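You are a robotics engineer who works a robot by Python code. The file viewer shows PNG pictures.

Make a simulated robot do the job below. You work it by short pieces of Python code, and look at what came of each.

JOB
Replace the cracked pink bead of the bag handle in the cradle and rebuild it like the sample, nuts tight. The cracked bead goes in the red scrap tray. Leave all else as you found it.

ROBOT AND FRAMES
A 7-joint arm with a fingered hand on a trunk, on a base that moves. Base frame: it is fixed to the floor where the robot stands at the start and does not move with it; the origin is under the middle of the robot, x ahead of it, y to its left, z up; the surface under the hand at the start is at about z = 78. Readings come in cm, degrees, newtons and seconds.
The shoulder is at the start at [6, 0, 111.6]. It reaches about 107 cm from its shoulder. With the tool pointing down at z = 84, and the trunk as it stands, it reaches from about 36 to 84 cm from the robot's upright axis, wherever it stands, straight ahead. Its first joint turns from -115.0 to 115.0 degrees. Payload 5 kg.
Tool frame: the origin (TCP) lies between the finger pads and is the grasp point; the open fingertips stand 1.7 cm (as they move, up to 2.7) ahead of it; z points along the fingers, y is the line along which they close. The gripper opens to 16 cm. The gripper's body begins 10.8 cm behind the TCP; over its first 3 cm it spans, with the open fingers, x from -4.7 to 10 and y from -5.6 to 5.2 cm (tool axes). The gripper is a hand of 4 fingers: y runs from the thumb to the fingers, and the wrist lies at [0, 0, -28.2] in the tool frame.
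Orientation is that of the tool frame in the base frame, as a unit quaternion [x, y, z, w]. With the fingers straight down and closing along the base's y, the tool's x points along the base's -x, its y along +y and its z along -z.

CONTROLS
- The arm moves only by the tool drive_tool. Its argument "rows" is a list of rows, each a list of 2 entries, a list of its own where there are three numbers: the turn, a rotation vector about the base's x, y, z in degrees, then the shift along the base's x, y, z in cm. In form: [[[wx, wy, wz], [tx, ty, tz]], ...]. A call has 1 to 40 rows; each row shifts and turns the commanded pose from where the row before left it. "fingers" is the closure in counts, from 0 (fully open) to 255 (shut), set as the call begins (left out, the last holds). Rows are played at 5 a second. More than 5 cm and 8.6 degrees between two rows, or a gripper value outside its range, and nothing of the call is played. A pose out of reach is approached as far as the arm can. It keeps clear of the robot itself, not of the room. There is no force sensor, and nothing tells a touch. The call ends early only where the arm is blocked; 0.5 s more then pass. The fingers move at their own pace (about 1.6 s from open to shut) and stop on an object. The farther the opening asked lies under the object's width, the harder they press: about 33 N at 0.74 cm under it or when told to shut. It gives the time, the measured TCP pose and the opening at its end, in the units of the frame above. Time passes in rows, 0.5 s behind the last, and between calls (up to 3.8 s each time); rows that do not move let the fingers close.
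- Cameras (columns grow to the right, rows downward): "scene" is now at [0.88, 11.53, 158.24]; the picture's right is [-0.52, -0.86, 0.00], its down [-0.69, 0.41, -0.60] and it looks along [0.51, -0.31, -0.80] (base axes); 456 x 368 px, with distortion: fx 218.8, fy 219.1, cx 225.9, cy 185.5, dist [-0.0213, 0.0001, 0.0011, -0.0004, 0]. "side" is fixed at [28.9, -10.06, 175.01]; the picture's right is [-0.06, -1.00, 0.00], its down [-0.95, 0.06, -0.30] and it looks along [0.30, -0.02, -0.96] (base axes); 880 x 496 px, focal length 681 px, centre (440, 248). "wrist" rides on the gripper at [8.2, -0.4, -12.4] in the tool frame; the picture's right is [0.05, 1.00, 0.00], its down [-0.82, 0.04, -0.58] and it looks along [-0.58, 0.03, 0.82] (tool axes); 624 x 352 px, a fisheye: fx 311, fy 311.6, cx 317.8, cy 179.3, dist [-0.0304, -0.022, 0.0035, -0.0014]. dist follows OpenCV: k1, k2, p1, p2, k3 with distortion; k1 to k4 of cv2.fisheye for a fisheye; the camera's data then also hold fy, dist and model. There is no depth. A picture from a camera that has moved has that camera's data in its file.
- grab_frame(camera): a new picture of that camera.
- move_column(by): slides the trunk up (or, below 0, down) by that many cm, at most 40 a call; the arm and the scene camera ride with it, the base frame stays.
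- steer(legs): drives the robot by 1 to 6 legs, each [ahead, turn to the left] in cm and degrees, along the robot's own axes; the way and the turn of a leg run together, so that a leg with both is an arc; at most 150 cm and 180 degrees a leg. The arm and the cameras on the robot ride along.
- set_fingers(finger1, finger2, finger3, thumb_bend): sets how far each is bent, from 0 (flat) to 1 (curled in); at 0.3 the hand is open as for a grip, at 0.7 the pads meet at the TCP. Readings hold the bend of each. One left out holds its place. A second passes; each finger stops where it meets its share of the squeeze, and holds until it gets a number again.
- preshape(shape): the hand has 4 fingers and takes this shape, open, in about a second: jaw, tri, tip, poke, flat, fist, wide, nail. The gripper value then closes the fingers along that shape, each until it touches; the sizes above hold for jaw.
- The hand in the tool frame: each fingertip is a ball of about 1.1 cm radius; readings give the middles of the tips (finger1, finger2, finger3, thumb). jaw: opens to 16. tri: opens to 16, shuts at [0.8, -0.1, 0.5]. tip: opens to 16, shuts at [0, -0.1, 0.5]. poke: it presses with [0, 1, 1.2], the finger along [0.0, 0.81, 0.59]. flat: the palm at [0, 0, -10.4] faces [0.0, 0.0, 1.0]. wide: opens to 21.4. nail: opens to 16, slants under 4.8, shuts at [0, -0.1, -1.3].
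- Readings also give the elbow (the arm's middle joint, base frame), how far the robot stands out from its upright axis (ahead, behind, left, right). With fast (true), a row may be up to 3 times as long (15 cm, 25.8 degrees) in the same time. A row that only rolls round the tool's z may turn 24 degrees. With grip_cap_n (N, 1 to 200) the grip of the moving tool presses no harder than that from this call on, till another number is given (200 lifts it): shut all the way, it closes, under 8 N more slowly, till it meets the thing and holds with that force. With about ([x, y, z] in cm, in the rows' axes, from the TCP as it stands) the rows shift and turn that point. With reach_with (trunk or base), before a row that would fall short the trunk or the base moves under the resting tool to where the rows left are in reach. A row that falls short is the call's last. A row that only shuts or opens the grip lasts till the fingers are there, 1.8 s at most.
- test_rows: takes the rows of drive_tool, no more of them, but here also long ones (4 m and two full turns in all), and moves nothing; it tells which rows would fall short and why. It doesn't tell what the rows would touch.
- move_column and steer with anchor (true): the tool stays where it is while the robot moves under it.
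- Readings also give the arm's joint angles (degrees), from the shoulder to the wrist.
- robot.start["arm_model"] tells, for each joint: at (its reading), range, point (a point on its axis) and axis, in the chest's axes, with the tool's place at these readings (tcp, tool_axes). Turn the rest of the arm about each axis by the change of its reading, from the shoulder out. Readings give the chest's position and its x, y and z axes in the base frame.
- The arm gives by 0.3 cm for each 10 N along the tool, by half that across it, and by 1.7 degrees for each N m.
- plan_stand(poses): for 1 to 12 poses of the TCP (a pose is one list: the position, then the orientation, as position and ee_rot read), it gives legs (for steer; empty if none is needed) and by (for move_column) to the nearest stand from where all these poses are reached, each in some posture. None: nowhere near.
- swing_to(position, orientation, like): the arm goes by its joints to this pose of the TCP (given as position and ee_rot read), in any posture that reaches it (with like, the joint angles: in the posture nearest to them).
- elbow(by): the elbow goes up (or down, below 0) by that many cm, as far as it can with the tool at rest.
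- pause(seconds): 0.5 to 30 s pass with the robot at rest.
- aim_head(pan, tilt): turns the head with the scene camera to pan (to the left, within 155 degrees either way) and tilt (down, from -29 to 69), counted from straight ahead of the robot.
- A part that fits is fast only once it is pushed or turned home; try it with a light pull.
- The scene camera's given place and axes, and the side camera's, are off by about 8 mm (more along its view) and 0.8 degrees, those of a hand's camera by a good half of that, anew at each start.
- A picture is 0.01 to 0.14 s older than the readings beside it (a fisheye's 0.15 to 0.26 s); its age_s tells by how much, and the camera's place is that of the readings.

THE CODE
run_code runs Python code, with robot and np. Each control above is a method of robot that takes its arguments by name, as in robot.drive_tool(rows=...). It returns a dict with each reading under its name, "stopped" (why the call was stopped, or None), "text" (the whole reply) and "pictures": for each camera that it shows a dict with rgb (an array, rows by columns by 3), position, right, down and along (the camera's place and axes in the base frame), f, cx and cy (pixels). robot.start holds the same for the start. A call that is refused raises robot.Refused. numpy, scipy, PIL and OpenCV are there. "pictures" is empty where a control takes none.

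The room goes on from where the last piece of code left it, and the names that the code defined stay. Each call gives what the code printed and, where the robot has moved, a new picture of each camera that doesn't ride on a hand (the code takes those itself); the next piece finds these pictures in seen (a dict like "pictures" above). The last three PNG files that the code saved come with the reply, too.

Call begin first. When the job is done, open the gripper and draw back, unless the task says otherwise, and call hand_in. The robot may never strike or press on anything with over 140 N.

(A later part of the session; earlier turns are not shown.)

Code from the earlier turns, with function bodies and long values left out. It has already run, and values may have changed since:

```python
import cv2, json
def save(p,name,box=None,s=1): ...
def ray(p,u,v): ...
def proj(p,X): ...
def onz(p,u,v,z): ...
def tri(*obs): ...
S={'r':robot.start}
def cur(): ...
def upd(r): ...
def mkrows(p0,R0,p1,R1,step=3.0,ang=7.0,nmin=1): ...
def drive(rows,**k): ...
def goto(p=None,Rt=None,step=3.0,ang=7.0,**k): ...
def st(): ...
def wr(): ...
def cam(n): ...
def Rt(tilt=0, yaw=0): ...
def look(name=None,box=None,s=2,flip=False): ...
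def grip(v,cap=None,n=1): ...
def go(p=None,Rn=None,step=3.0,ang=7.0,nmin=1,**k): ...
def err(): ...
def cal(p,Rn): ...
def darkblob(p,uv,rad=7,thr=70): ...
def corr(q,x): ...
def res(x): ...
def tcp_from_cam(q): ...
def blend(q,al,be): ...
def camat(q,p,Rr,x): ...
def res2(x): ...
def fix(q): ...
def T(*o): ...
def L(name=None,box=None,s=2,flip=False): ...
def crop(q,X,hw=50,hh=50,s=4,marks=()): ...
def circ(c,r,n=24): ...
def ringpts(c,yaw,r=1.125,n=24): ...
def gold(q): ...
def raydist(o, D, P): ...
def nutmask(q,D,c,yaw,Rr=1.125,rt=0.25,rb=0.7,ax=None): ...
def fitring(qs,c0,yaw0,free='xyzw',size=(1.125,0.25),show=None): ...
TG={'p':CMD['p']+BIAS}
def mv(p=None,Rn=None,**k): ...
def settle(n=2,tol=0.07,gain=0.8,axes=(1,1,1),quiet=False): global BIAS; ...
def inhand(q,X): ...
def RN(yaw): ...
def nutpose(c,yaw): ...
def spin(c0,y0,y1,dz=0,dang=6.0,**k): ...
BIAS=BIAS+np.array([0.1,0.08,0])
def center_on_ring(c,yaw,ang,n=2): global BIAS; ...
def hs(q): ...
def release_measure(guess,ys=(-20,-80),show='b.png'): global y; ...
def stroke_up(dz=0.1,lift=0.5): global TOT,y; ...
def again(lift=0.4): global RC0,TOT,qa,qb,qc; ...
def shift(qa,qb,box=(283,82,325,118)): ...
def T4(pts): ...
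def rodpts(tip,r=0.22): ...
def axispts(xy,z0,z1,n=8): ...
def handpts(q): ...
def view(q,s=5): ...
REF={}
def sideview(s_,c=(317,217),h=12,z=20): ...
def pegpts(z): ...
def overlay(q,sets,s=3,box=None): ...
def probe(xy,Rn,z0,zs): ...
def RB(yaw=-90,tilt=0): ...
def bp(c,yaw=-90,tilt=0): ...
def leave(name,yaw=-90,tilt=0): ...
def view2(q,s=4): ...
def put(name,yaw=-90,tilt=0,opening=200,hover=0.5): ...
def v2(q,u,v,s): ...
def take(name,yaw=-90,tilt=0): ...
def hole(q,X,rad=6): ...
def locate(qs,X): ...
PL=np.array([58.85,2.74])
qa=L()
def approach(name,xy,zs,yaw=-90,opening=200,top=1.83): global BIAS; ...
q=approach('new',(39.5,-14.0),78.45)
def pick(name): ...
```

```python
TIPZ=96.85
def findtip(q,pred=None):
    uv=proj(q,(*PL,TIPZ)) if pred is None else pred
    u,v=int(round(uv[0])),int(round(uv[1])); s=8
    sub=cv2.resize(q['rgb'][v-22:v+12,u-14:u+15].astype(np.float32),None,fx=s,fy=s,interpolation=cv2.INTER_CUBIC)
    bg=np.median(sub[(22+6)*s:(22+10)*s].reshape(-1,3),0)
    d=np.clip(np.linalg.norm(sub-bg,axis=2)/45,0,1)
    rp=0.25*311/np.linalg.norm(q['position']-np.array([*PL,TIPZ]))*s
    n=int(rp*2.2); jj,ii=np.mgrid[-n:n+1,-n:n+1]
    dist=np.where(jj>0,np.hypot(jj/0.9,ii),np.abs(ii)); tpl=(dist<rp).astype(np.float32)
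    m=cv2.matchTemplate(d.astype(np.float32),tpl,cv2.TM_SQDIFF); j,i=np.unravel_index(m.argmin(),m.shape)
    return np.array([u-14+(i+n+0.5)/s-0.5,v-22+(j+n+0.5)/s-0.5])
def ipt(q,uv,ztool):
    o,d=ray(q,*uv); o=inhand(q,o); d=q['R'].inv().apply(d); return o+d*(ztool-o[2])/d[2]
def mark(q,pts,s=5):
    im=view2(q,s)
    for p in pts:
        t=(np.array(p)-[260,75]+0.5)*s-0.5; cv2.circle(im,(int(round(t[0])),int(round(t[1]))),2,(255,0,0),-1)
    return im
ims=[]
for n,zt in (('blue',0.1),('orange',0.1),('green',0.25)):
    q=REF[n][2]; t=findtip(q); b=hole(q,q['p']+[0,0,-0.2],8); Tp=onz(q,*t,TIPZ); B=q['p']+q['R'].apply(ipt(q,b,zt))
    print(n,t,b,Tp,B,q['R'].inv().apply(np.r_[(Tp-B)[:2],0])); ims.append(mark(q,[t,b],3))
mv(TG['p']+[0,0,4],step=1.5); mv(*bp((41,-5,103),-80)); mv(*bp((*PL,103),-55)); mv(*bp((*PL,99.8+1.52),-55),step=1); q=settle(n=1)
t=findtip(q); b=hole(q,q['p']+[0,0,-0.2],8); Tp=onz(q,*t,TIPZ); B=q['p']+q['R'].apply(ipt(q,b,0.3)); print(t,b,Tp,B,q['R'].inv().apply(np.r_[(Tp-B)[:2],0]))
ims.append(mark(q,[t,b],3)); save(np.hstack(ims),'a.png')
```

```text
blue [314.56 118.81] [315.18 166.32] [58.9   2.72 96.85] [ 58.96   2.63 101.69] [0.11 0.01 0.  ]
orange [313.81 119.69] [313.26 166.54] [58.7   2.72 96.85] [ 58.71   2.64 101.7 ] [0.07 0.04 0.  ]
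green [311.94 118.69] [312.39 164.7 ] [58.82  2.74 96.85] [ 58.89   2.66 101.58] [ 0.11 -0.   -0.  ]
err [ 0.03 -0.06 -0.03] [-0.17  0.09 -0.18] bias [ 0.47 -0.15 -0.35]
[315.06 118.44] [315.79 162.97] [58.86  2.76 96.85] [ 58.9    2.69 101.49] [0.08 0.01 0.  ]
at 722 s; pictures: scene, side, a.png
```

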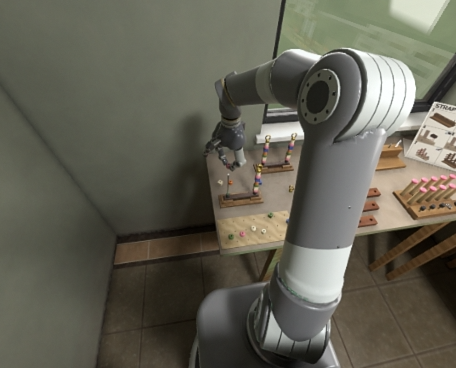

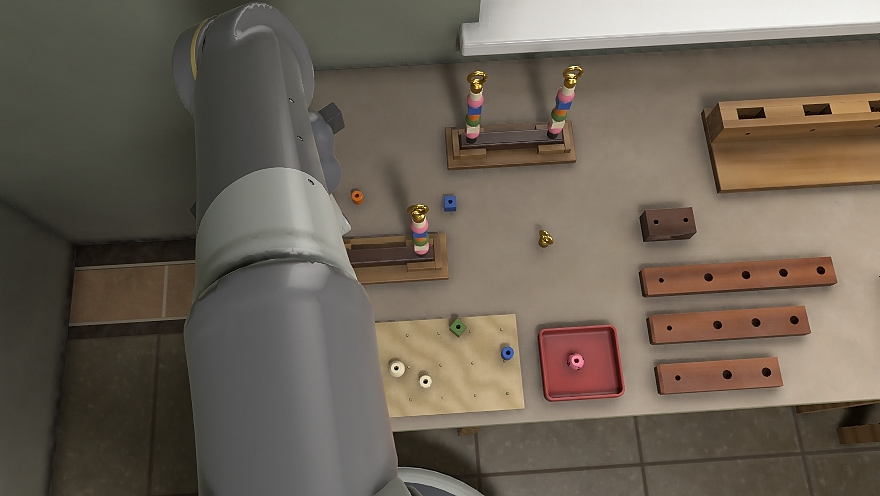

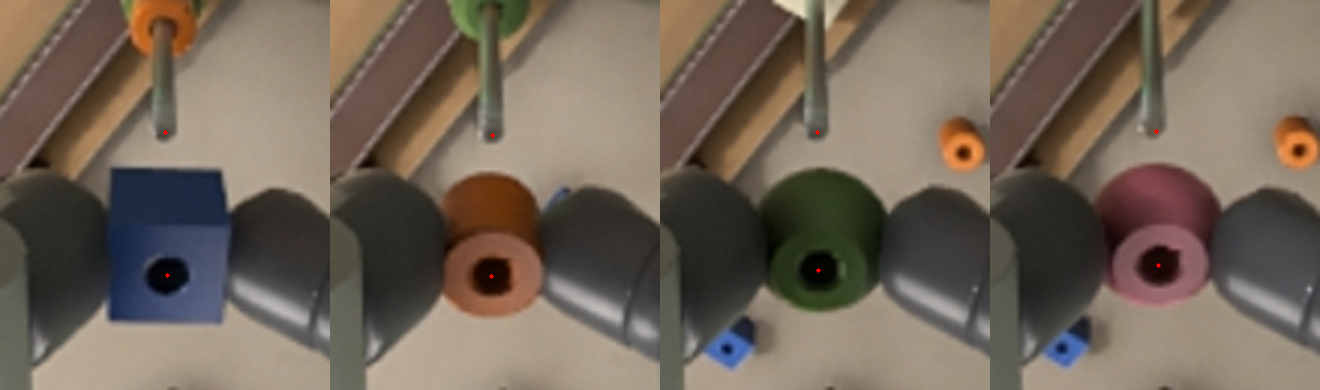

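```python
def descend(yaw=-55,zs=(97.3,96.85,96.6,96.3,95.4)):
    ims=[]; b0=None; ok=True
    for zb in zs:
        mv(*bp((*TGXY,zb+1.52),yaw),step=0.8 if zb>97 else 0.15); q=L(); b=hole(q,q['p']+[0,0,-0.2],8); e=q['p']-TG['p']
        if b0 is None: b0=b; e0=e
        print(zb,e,None if b is None else b-b0); ims.append(view2(q,2.5)[60:,:])
        if zb>96 and (b is None or abs((b-b0)[1])>1.3 or abs((b-b0)[0])>2.5 or e[2]-e0[2]>0.22): ok=False; break
    save(np.hstack(ims),'a.png'); print('ok',ok); return ok
TGXY=PL.copy(); ok=descend()
```

```text
97.3 [-0.01  0.01  0.08] [0. 0.]
96.85 [ 0.02  0.12 -0.04] [-0.09  0.01]
96.6 [-0.02  0.02  0.01] [-0.11  0.04]
96.3 [-0.01  0.    0.03] [-0.28 -0.  ]
95.4 [-0.06  0.08 -0.01] [0.14 0.57]
ok True
at 729 s; pictures: scene, side, a.png
```

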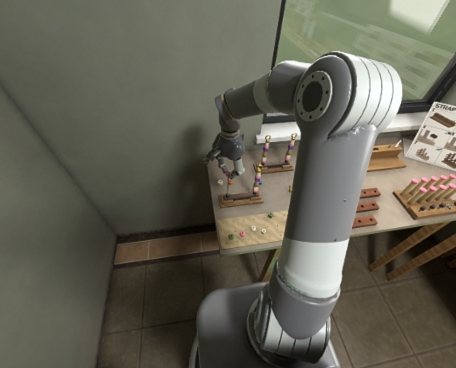

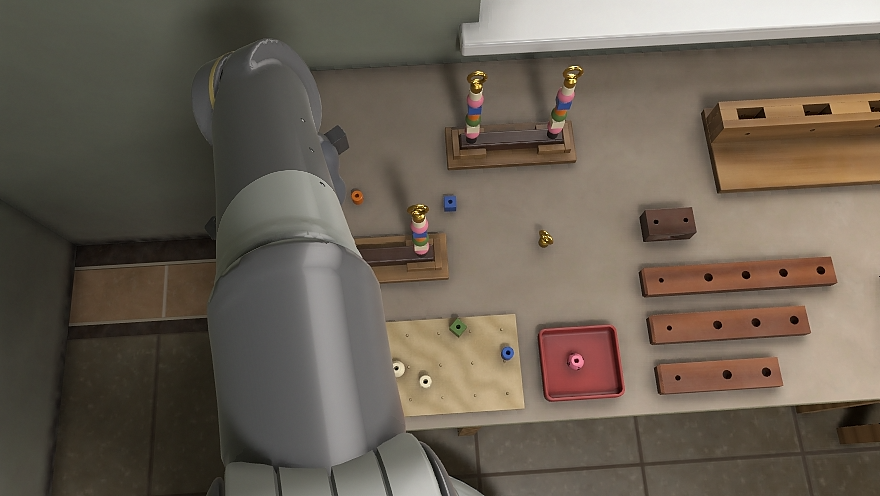

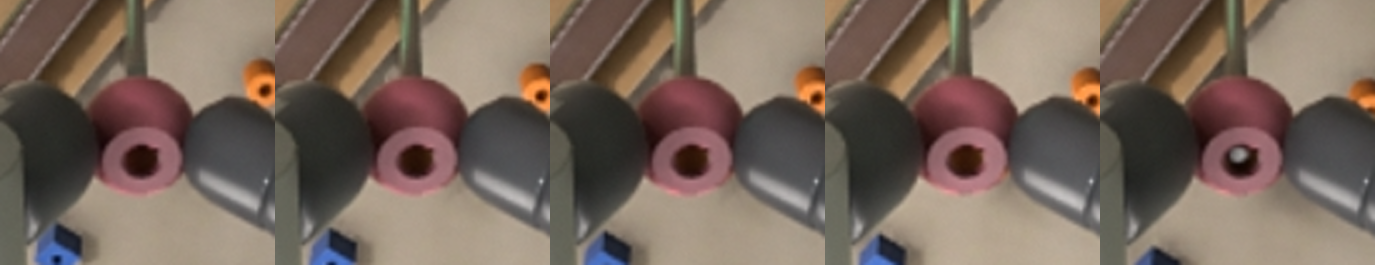

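```python
ims=[]
mv(*bp((*PL,92),-55),step=0.8); mv(*bp((*PL,87.6),-85),step=0.8,ang=5); q=L(); print(q['p']-TG['p']); ims.append(view2(q,3))
mv(*bp((*PL,87.0),-85,26),ang=3); q=L(); print(q['p']-TG['p'],S['r']['gripper_width']); ims.append(view2(q,3))
mv(*bp((*PL,84.95),-85,26),step=0.6); q=L(); print(q['p']-TG['p']); ims.append(view2(q,3))
grip(212,None,2); grip(198,None,1); q=L(); ims.append(view2(q,3))
save(np.hstack(ims),'a.png'); save(q,'b.png',None,2)
```

```text
[-0.07 -0.04 -0.03]
[-0.02 -0.05  0.03] 0.97
[-0.05  0.09  0.61]
at 740 s; pictures: scene, side, a.png, b.png
```

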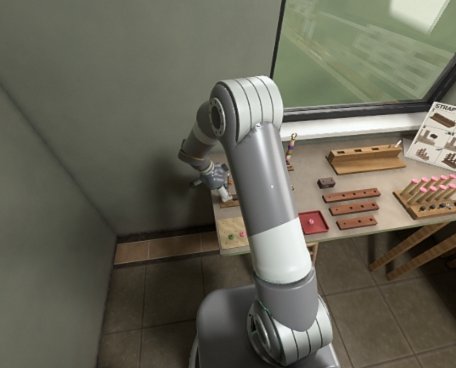

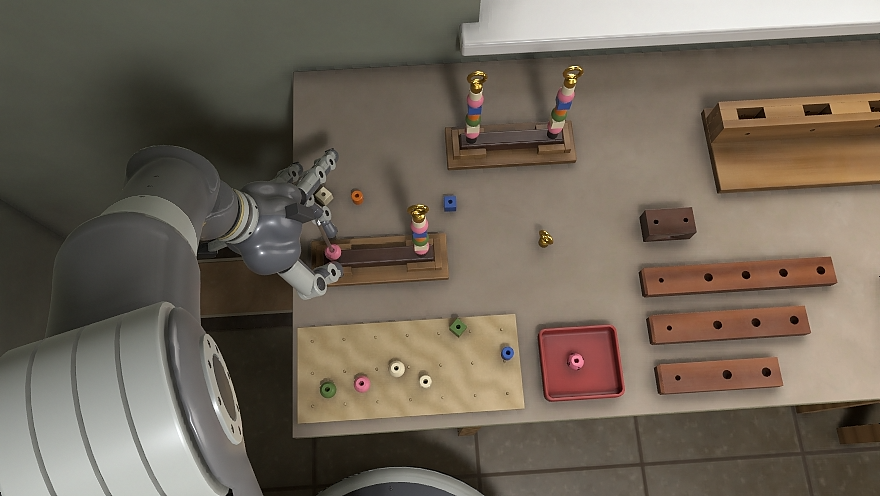

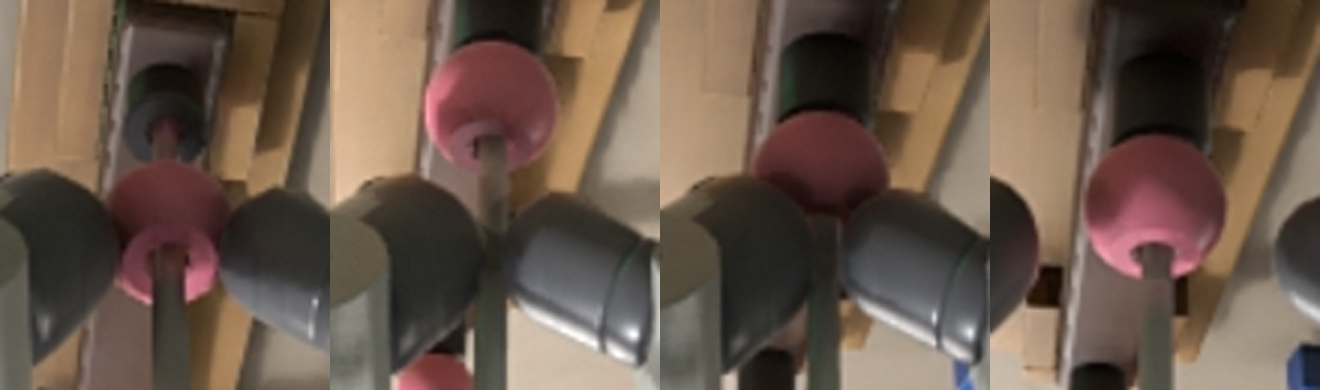

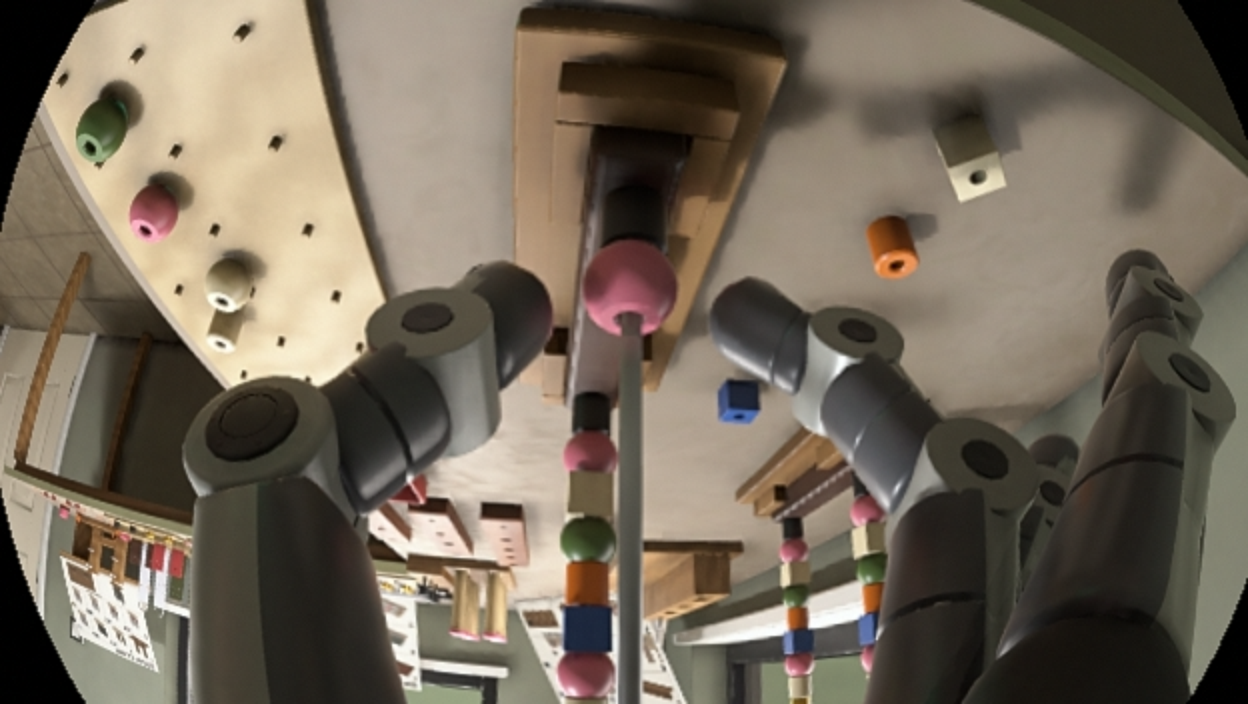

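```python
mv(*bp((*PL,92),-85,26),step=1.5); mv(*bp((*PL,101),-70,5)); mv(*bp((69.3,4.5,101),-45))
q=approach('wcube',(69.3,4.4),78.0,-45,195,top=1.85)
save(q,'b.png',None,2); save(view2(q,5),'a.png')
```

```text
seen at [69.33  4.54 79.85]
 off [0.06 0.18] z 2.0422628154947233
 off [-0.    0.04] z 1.985311244253566
tri (array([69.41,  4.49, 79.66]), [0.02, 0.02])
at 752 s; pictures: scene, side, b.png, a.png
```

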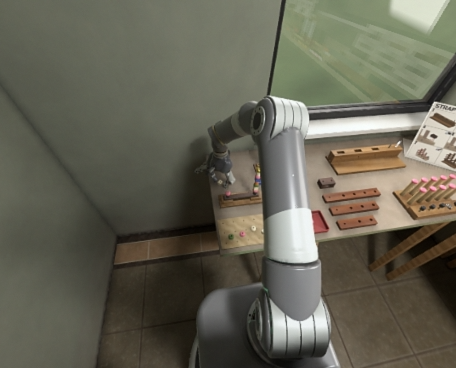

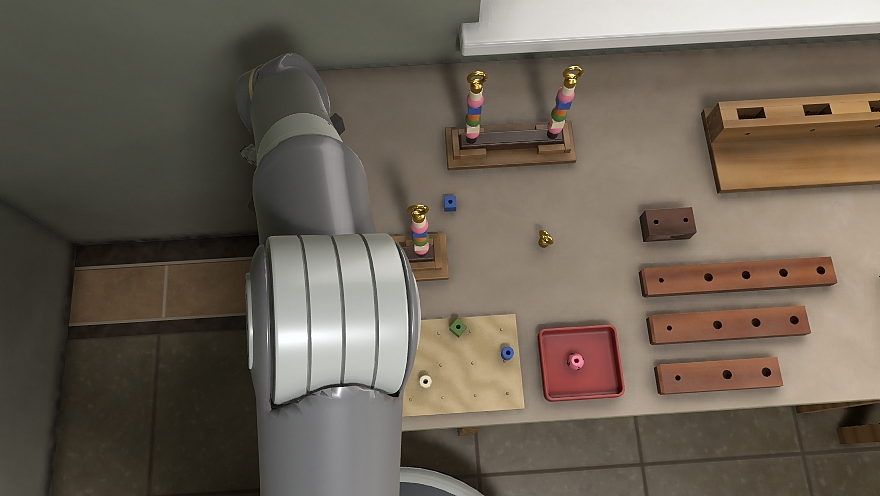

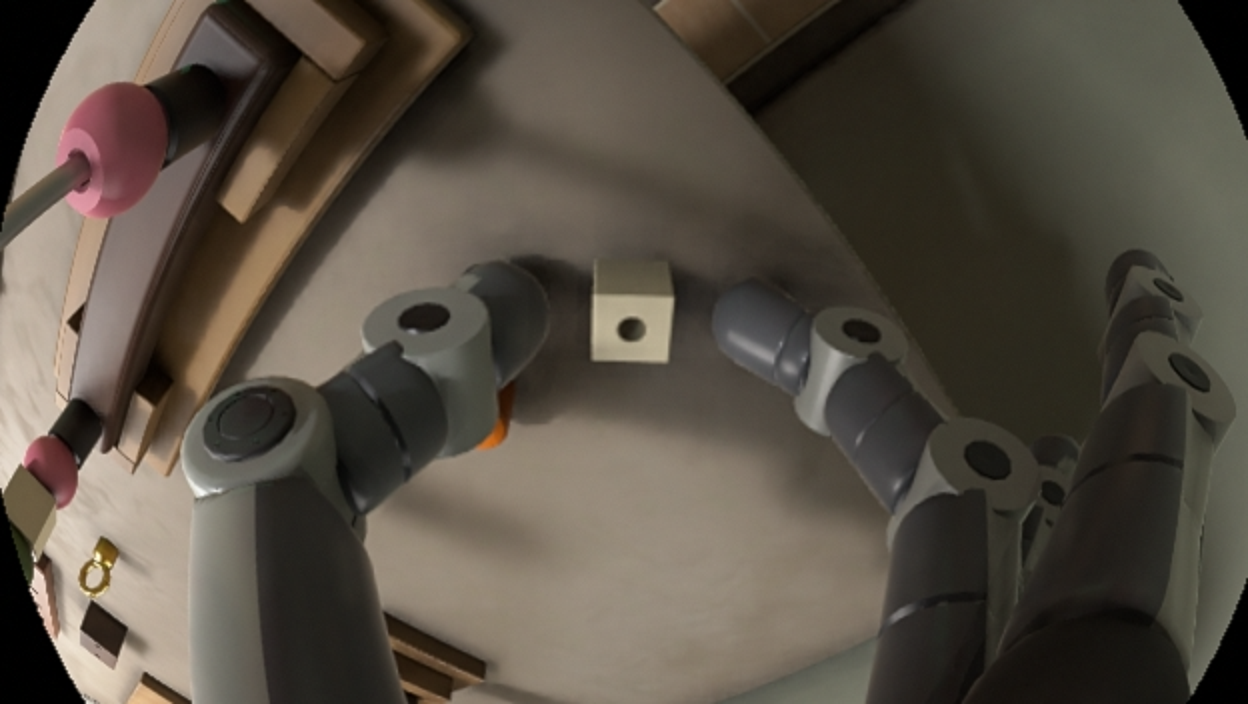

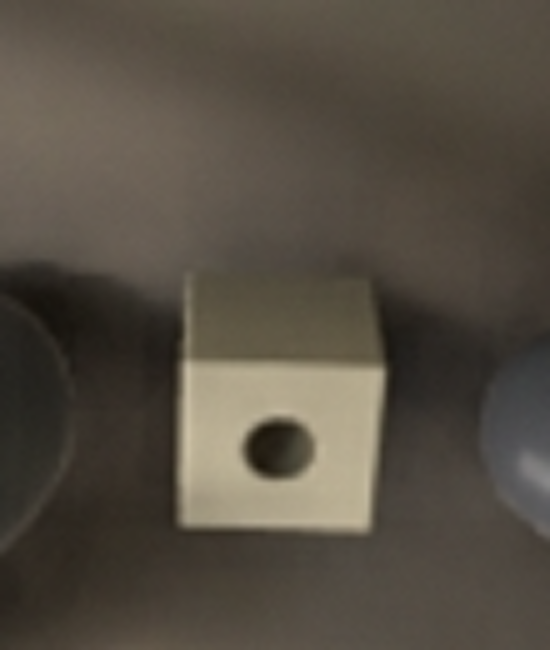

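```python
pick('wcube')
def hover(zt,yaw=-55):
    global TGXY
    mv(*bp((*PL,103),yaw)); mv(*bp((*PL,99.8+1.52),yaw),step=1); q=settle(n=1); TGXY=PL.copy(); ims=[]
    for i in range(3):
        t=findtip(q); b=hole(q,q['p']+[0,0,-0.2],8); Tp=onz(q,*t,TIPZ); B=q['p']+q['R'].apply(ipt(q,b,zt))
        e=q['R'].inv().apply(np.r_[(Tp-B)[:2],0])-[0.09,0.01,0]; print(t,b,'tip',Tp,'off',e); ims.append(mark(q,[t,b],4))
        if np.abs(e).max()<0.05 or i==2: break
        TGXY=TGXY+0.8*q['R'].apply(e)[:2]; mv(*bp((*TGXY,99.8+1.52),yaw)); q=L()
    save(np.hstack(ims),'b.png')
mv(*bp((69.3,4.5,103),-45)); hover(0.2)
```

```text
1.44 [[2.99, 9.47, 0.32], [0.0, 1.78, 0.57], [-3.03, 9.97, 0.28], [0.01, -2.04, 0.37]] [ 0.03  0.03 -0.03]
1.44
[315.01 164.35] [313.03 165.04] [313.07 165.06] err [0.   0.02 0.05] [0.04 0.17 0.07] bias [ 0.46 -0.21 -0.35]
[314.44 119.31] [314.37 165.3 ] tip [58.86  2.77 96.85] off [-0.02  0.04  0.  ]
at 762 s; pictures: scene, side, c.png, b.png
```

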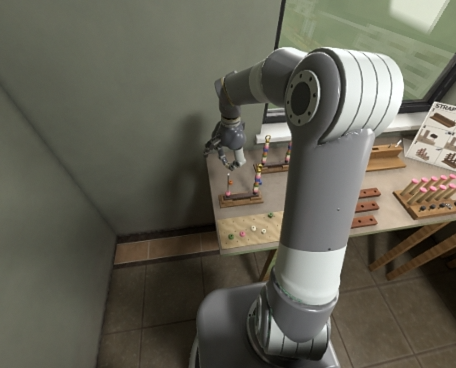

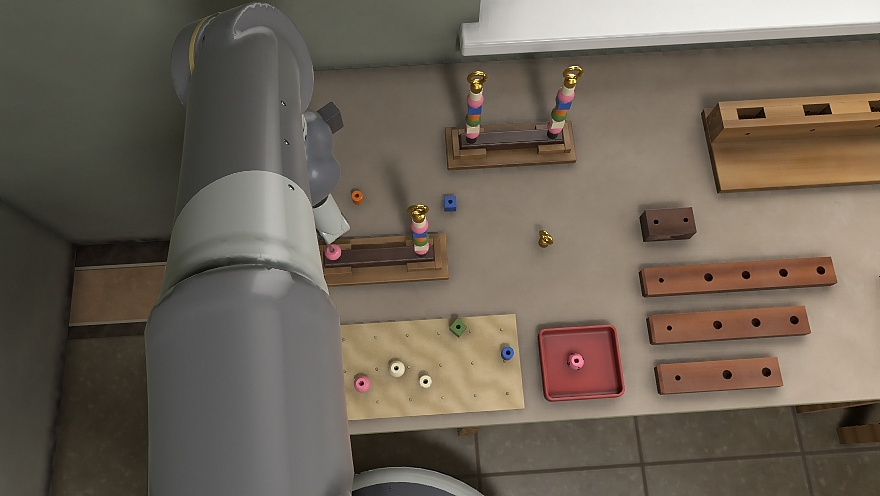

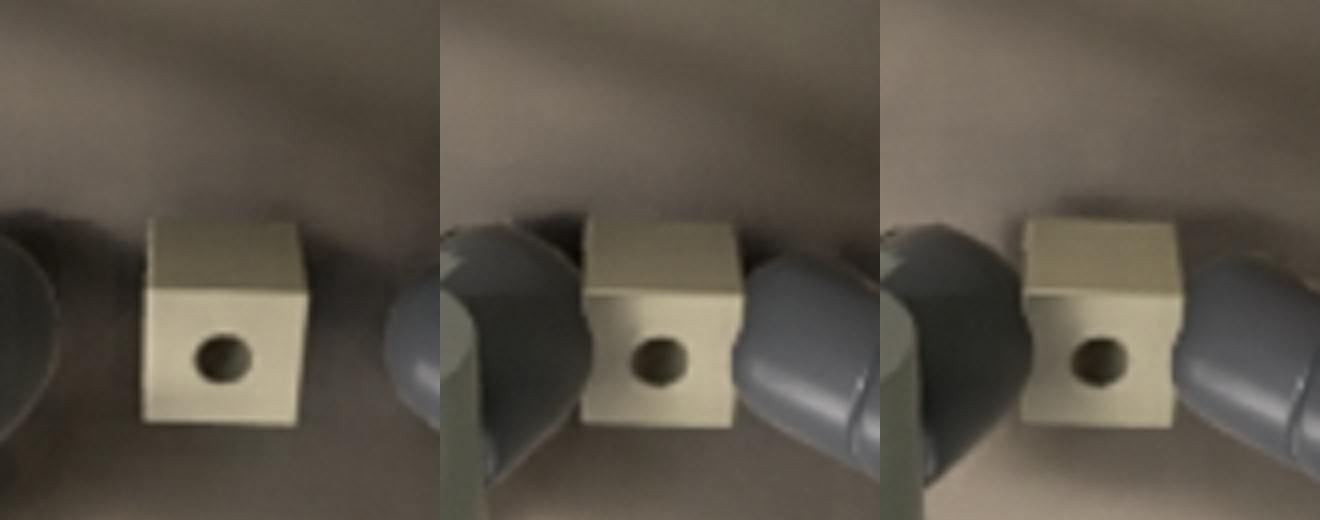

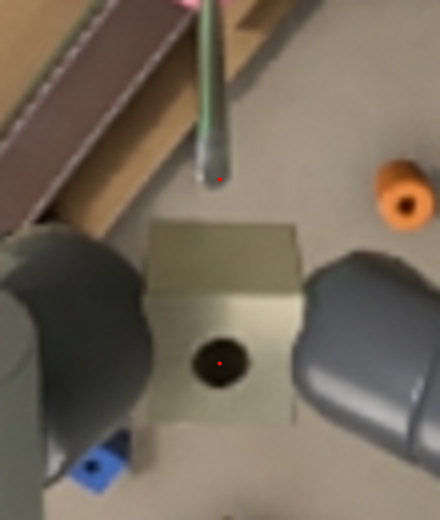

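```python
_ft=findtip
def findtip(q,pred=None):
    t=_ft(q,pred); u,v=int(round(t[0])),int(round(t[1]))
    prof=q['rgb'][v-9:v-3,u-9:u+10].astype(float); bg=np.r_[prof[:,:2].reshape(-1,3),prof[:,-2:].reshape(-1,3)]; bg=np.median(bg,0)
    d=np.linalg.norm(prof-bg,axis=2).mean(0); d=np.interp(np.arange(0,18.01,0.1),np.arange(19),d); on=np.where(d>0.35*d.max())[0]
    uc=u-9+(on[0]+on[-1])/20; wd=(on[-1]-on[0])/10
    a_,b_=proj(q,(*PL,TIPZ)),proj(q,(*PL,TIPZ-1)); uc+=(a_[0]-b_[0])/(a_[1]-b_[1])*6
    return np.array([uc if 6.5<wd<11 else t[0],t[1]])
for n in ('blue','orange','green'): print(_ft(REF[n][2]),findtip(REF[n][2]))
q=L(); t=findtip(q); b=hole(q,q['p']+[0,0,-0.2],8); Tp=onz(q,*t,TIPZ); B=q['p']+q['R'].apply(ipt(q,b,0.2))
e=q['R'].inv().apply(np.r_[(Tp-B)[:2],0])-[0.09,0.0,0]; print(t,e); TGXY=TGXY+0.8*q['R'].apply(e)[:2]
ok=descend()
```

```text
[314.56 118.81] [314.56 118.81]
[313.81 119.69] [313.81 119.69]
[311.94 118.69] [311.94 118.69]
[314.06 119.19] [-0.02  0.02  0.  ]
97.3 [-0.    0.1   0.03] [0. 0.]
96.85 [-0.04  0.18  0.09] [-0.04 -0.01]
96.6 [-0.08  0.11  0.11] [ 2.7  -0.19]
ok False
at 767 s; pictures: scene, side, a.png
```

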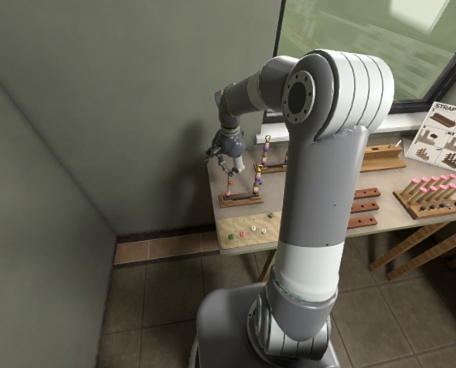

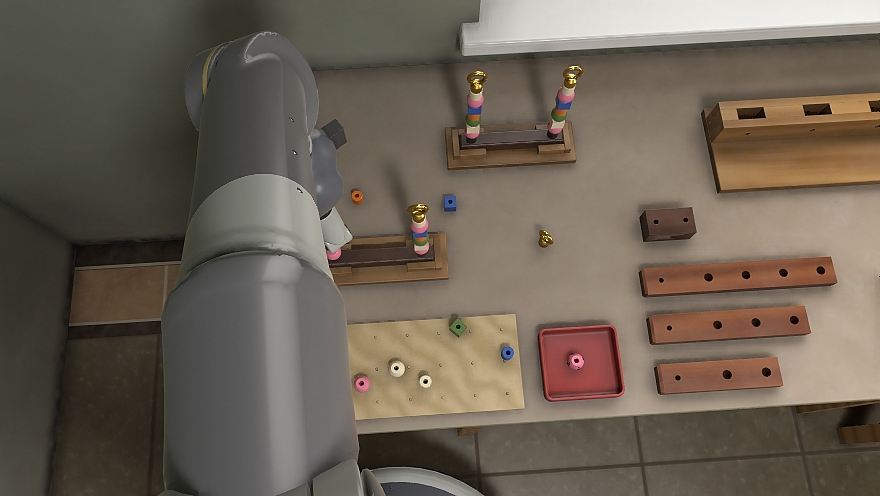

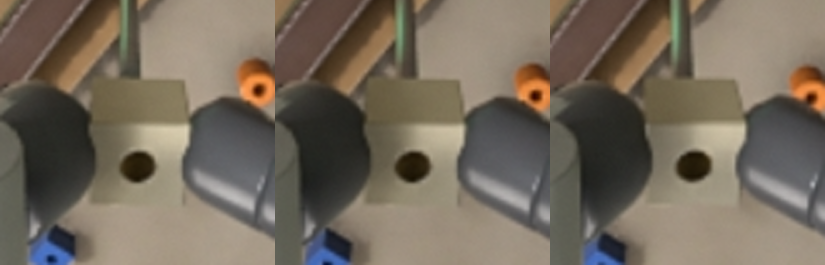

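```python
def rodu(q,r0=117,r1=125,uc=314):
    prof=q['rgb'][r0:r1,uc-16:uc+17].astype(np.float32).mean(0)
    prof=cv2.resize(prof[None],None,fx=10,fy=1,interpolation=cv2.INTER_CUBIC)[0]
    g=np.linalg.norm(np.gradient(prof,axis=0),axis=1); best=None
    for wd in range(80,104,2):
        sc=np.sqrt(g[:-wd]*g[wd:]); i=sc.argmax()
        if best is None or sc[i]>best[0]: best=(sc[i],i+wd/2,wd)
    return uc-16+(best[1]+0.5)/10-0.5,best[2]/10
for n in ('blue','orange','green'):
    for k in (0,1):
        q=REF[n][k]; print(n,k,rodu(q),hole(q,q['p']+[0,0,-0.2],8))
q0=L()
mv(*bp((*TGXY,97.2+1.52),-55),step=0.3); q=L(); ru=rodu(q); b=hole(q,q['p']+[0,0,-0.2],8); print(ru,b,q['p']-TG['p'])
save(np.hstack([mark(q0,[],5),mark(q,[(ru[0],121),b],5)]),'a.png')
```

```text
blue 0 (np.float64(313.15), 10.2) [313.36 166.24]
blue 1 (np.float64(311.75), 10.2) [313.55 166.22]
orange 0 (np.float64(312.95), 10.2) [313.3  166.54]
orange 1 (np.float64(312.95), 8.2) [313.5  166.47]
green 0 (np.float64(312.05), 10.0) [312.18 165.33]
green 1 (np.float64(312.25), 9.6) [312.37 164.92]
(np.float64(311.95), 8.0) [317.   165.06] [0.08 0.14 0.09]
at 769 s; pictures: scene, side, a.png
```

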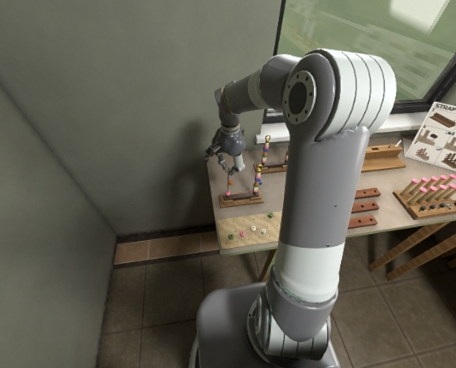

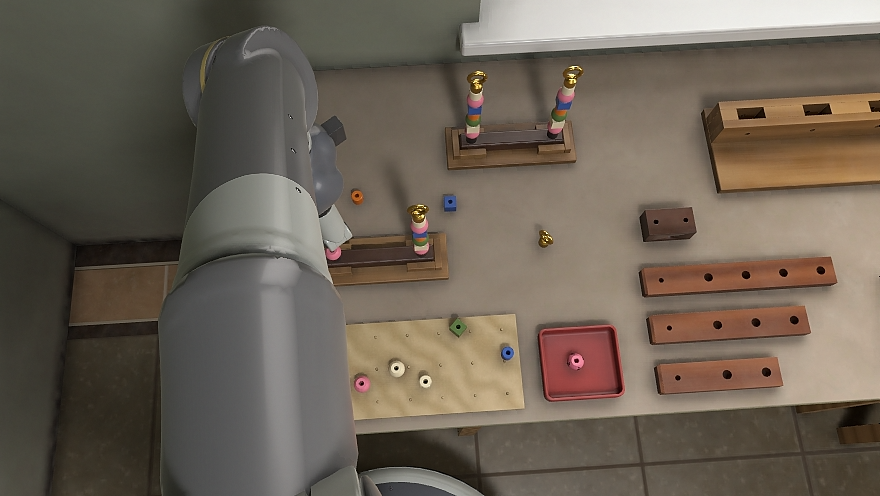

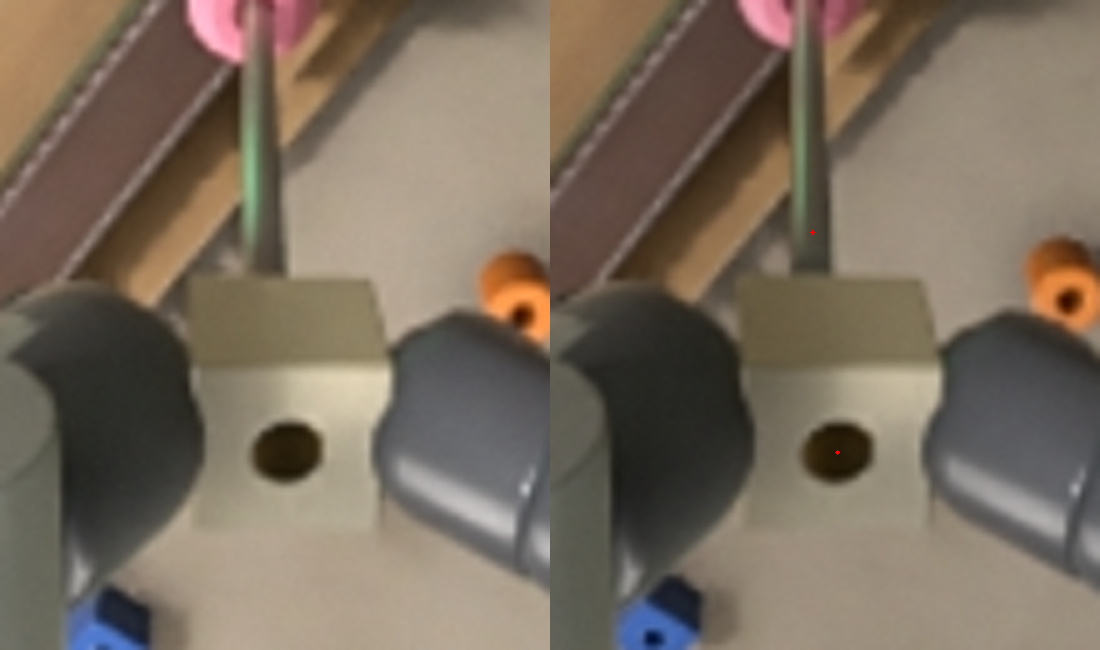

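```python
def lateral(yaw=-55,du=0.0,n=3):
    global TGXY
    for i in range(n):
        q=L(); ru=rodu(q); b=hole(q,q['p']+[0,0,-0.2],8); e=(ru[0]-(b[0]-0.4+du))*0.05; print('lat',ru,b,round(e,2),q['p']-TG['p'])
        if abs(e)<0.05 or i==n-1: break
        TGXY=TGXY+q['R'].apply([0,0.9*e,0])[:2]; mv(*bp((*TGXY,97.2+1.52),yaw))
    return q
TGXY=TGXY-0.04*np.array([-0.57,0.82])
q=lateral(du=-0.7)
ok=descend(zs=(97.0,96.75,96.55,96.3,95.4))
```

```text
lat (np.float64(311.95), 8.0) [316.98 165.06] -0.2 [0.09 0.15 0.09]
lat (np.float64(315.45), 9.0) [316.98 165.05] -0.02 [0.03 0.12 0.09]
97.0 [-0.02  0.12  0.11] [0. 0.]
96.75 [0.03 0.23 0.13] [-0.04  0.  ]
96.55 [0.05 0.05 0.02] [-1.22  0.28]
96.3 [-0.01  0.06  0.09] [-1.35  0.32]
95.4 [ 0.05  0.13 -0.04] [-1.18  0.76]
ok True
at 777 s; pictures: scene, side, a.png
```

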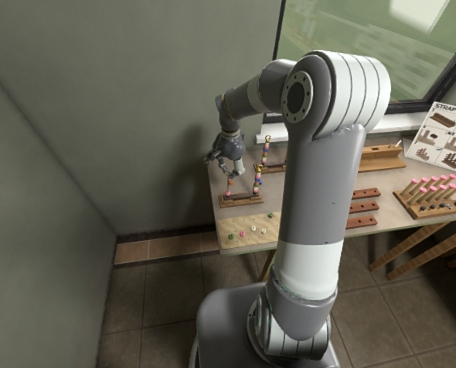

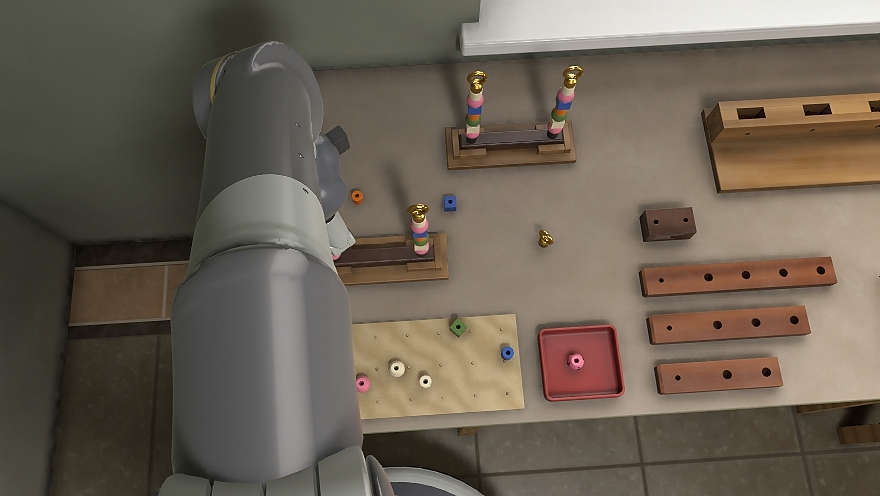

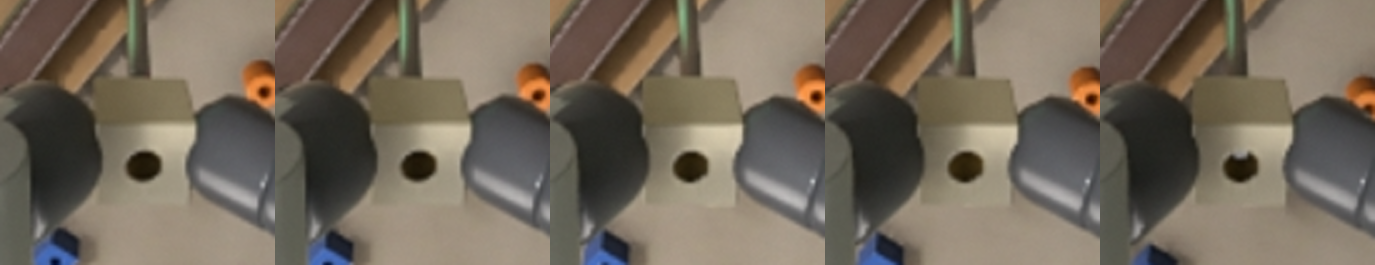

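```python
def seat(zp,yaw=-90):
    mv(*bp((*TGXY,max(zp,94.5)),-55),step=0.5)
    mv(*bp((*(0.5*TGXY+0.5*PL),zp),yaw),step=0.7,ang=5); q=L(); print(q['p']-TG['p'],S['r']['gripper_width']); ims=[view2(q,4)]
    grip(212,None,2); grip(198,None,1); q=L(); ims.append(view2(q,4))
    mv(*bp((*PL,101),yaw),step=2); q=L(); ims.append(view2(q,4))
    save(np.hstack(ims),'b.png')
seat(86.8)
mv(*bp((40.5,4.4,101),-90)); q=approach('green',(40.45,4.45),78.45)
save(view2(q,5),'a.png')
```

```text
[0.12 0.08 0.07] 1.43
seen at [40.26  4.38 80.28]
 off [ 0.15 -0.07] z 2.073983712501118
 off [0.01 0.04] z 2.0041833390630472
tri (array([40.34,  4.46, 80.42]), [0.08, 0.08])
at 796 s; pictures: scene, side, b.png, a.png
```

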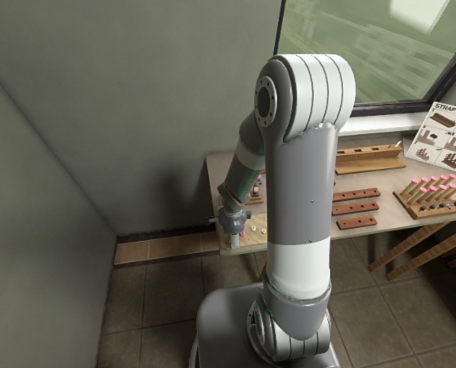

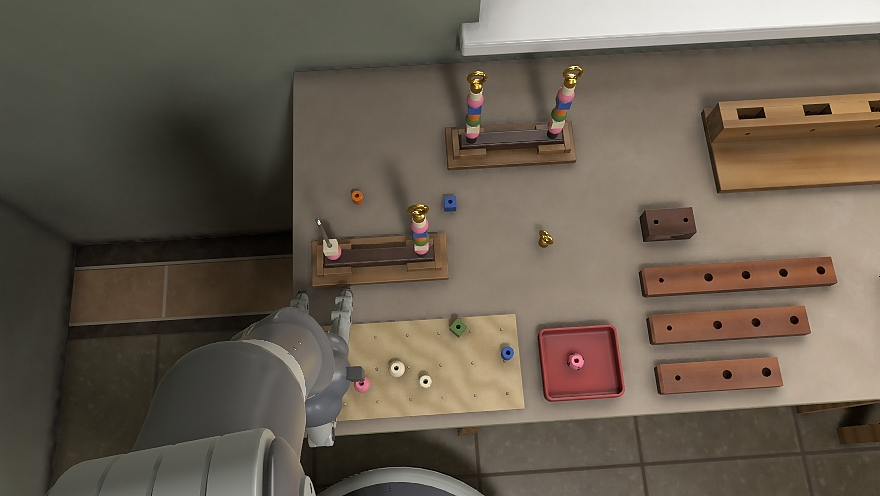

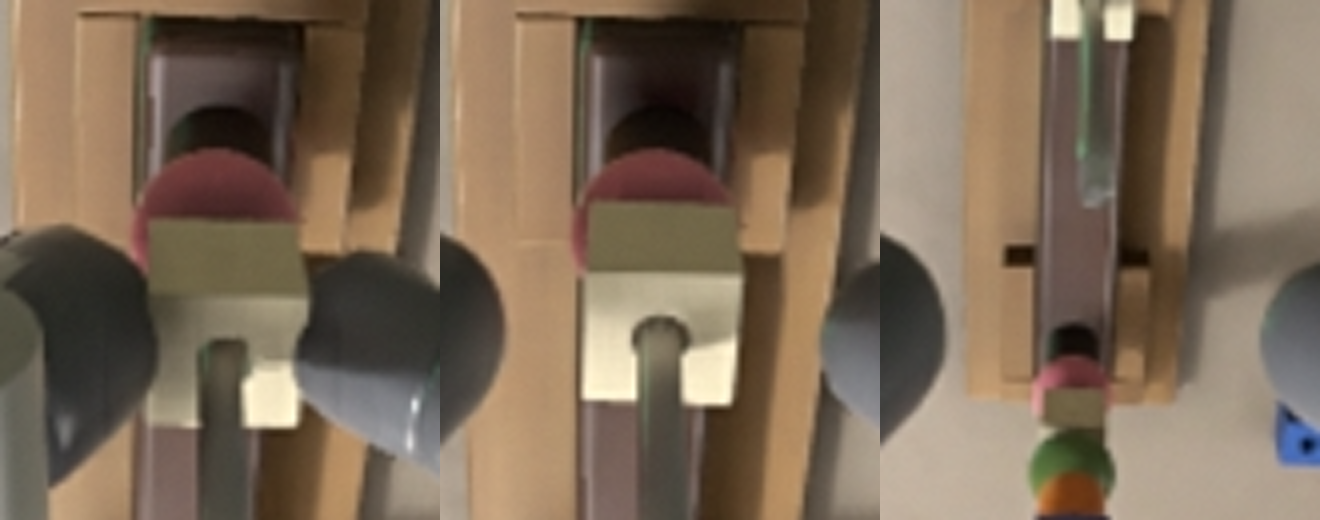

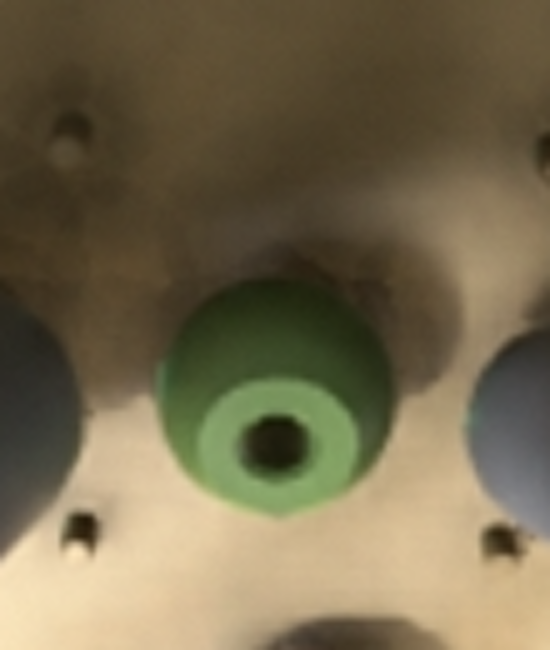

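```python
pick('green')
mv(TG['p']+[0,0,4],step=1.5); mv(*bp((41,4,103),-80)); hover(0.28)
mv(*bp((*TGXY,97.2+1.52),-55),step=0.8); q=lateral(); save(mark(q,[(rodu(q)[0],121)],5),'a.png')
```

```text
1.63 [[3.03, 9.44, 0.41], [0.03, 1.6, 0.63], [-2.97, 9.48, 0.33], [0.05, -2.4, 0.43]] [ 0.16 -0.09 -0.02]
1.63
[314.64 163.7 ] [308.03 163.07] [308.16 163.13] err [ 0.1  -0.13 -0.06] [-0.24 -0.16 -0.35] bias [ 0.43  0.08 -0.09]
[313.56 117.94] [308.02 163.67] tip [58.86  2.68 96.85] off [0.06 0.27 0.  ]
[309.31 118.69] [308.26 163.61] tip [58.93  2.75 96.85] off [-0.05  0.02  0.  ]
lat (np.float64(308.95), 8.2) [307.8  163.62] 0.08 [-0.01 -0.03 -0.05]
lat (np.float64(307.95), 8.0) [307.85 163.65] 0.02 [-0.05  0.09 -0.06]
at 811 s; pictures: scene, side, c.png, b.png, a.png
```

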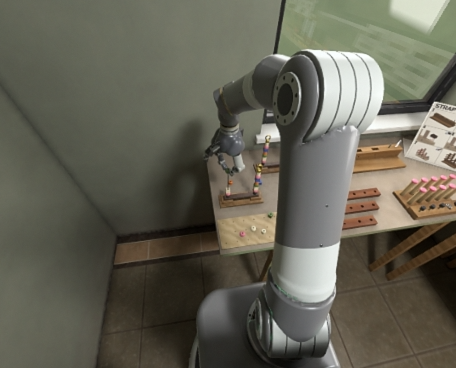

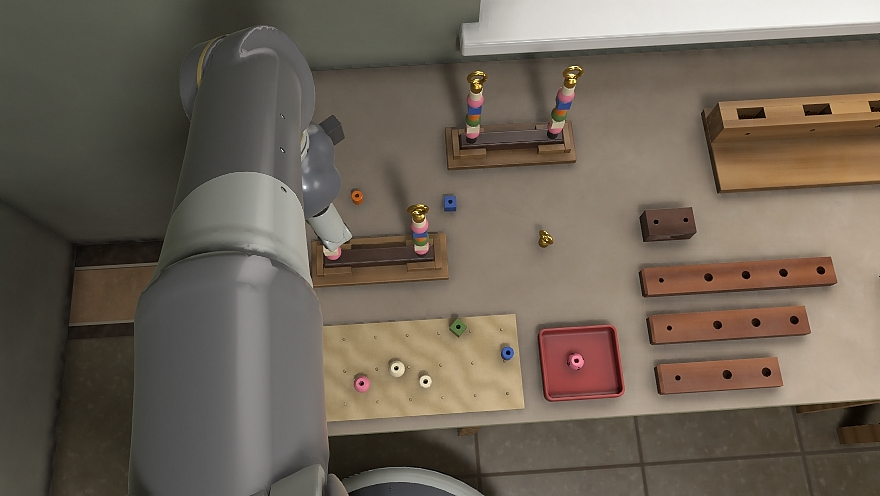

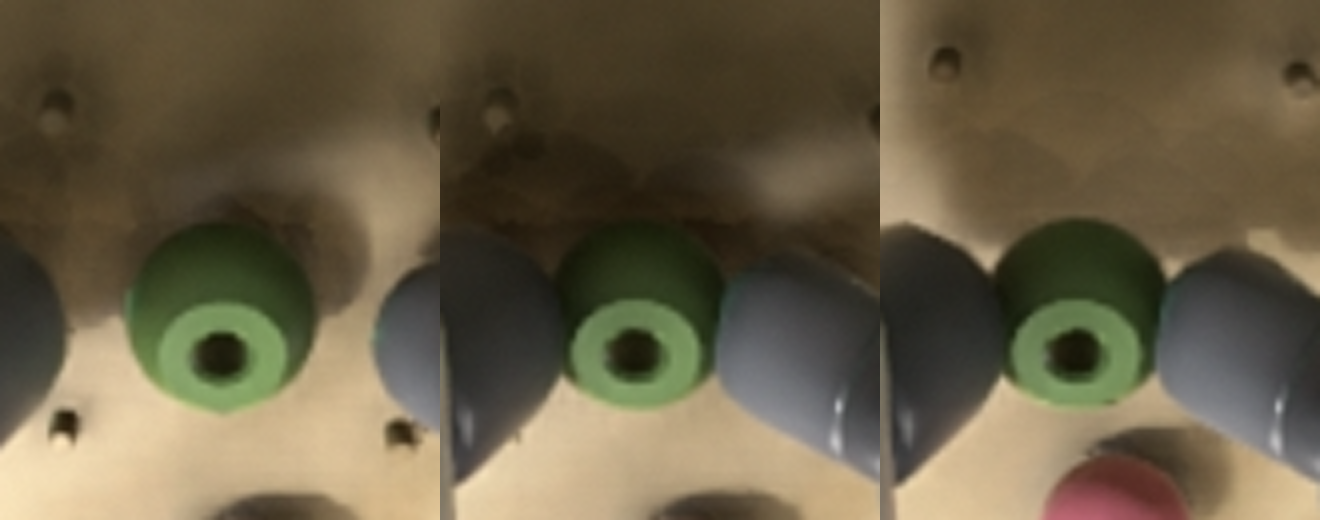

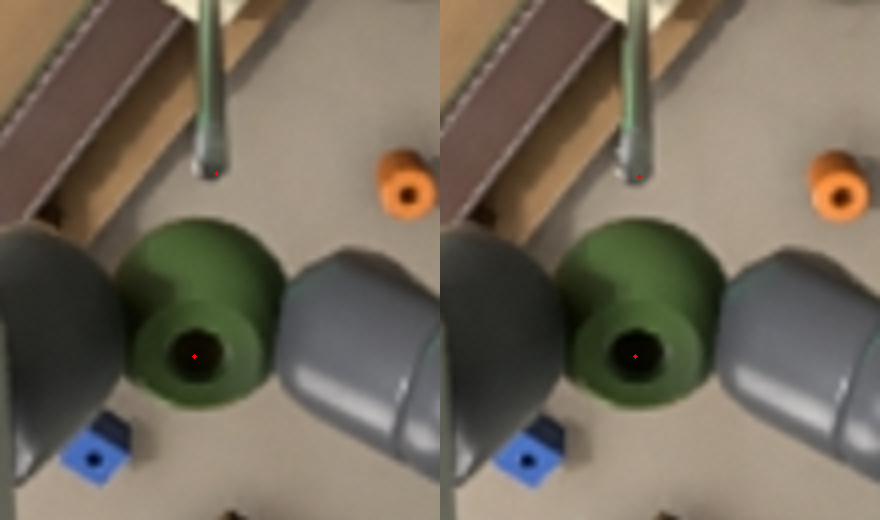

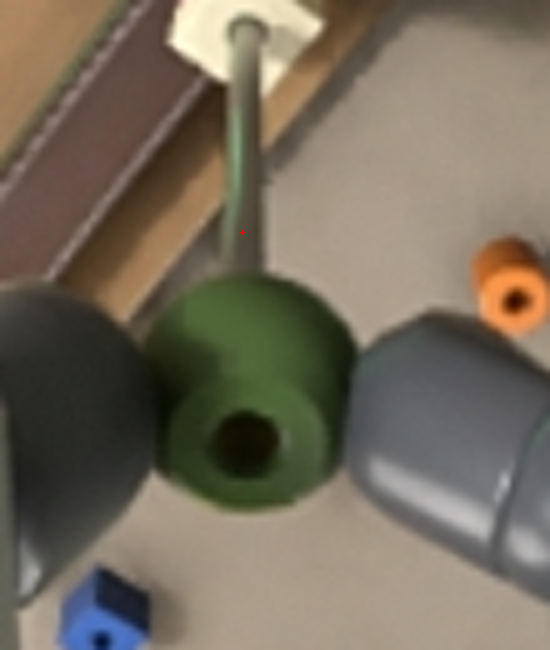

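```python
q=lateral(du=1.6)
ok=descend(zs=(97.0,96.75,96.55,96.3,95.4))
```

```text
lat (np.float64(307.95), 8.0) [307.89 163.63] -0.06 [-0.05  0.09 -0.06]
lat (np.float64(308.95), 8.2) [307.8  163.63] -0.0 [0.04 0.06 0.  ]
97.0 [0.11 0.01 0.  ] [0. 0.]
96.75 [ 0.07 -0.07 -0.04] [-0.22  0.1 ]
96.55 [ 0.15 -0.06 -0.21] [-0.31  0.15]
96.3 [ 0.05 -0.    0.08] [-0.35  0.15]
95.4 [ 0.13  0.02 -0.04] [0.02 0.03]
ok True
at 820 s; pictures: scene, side, a.png
```

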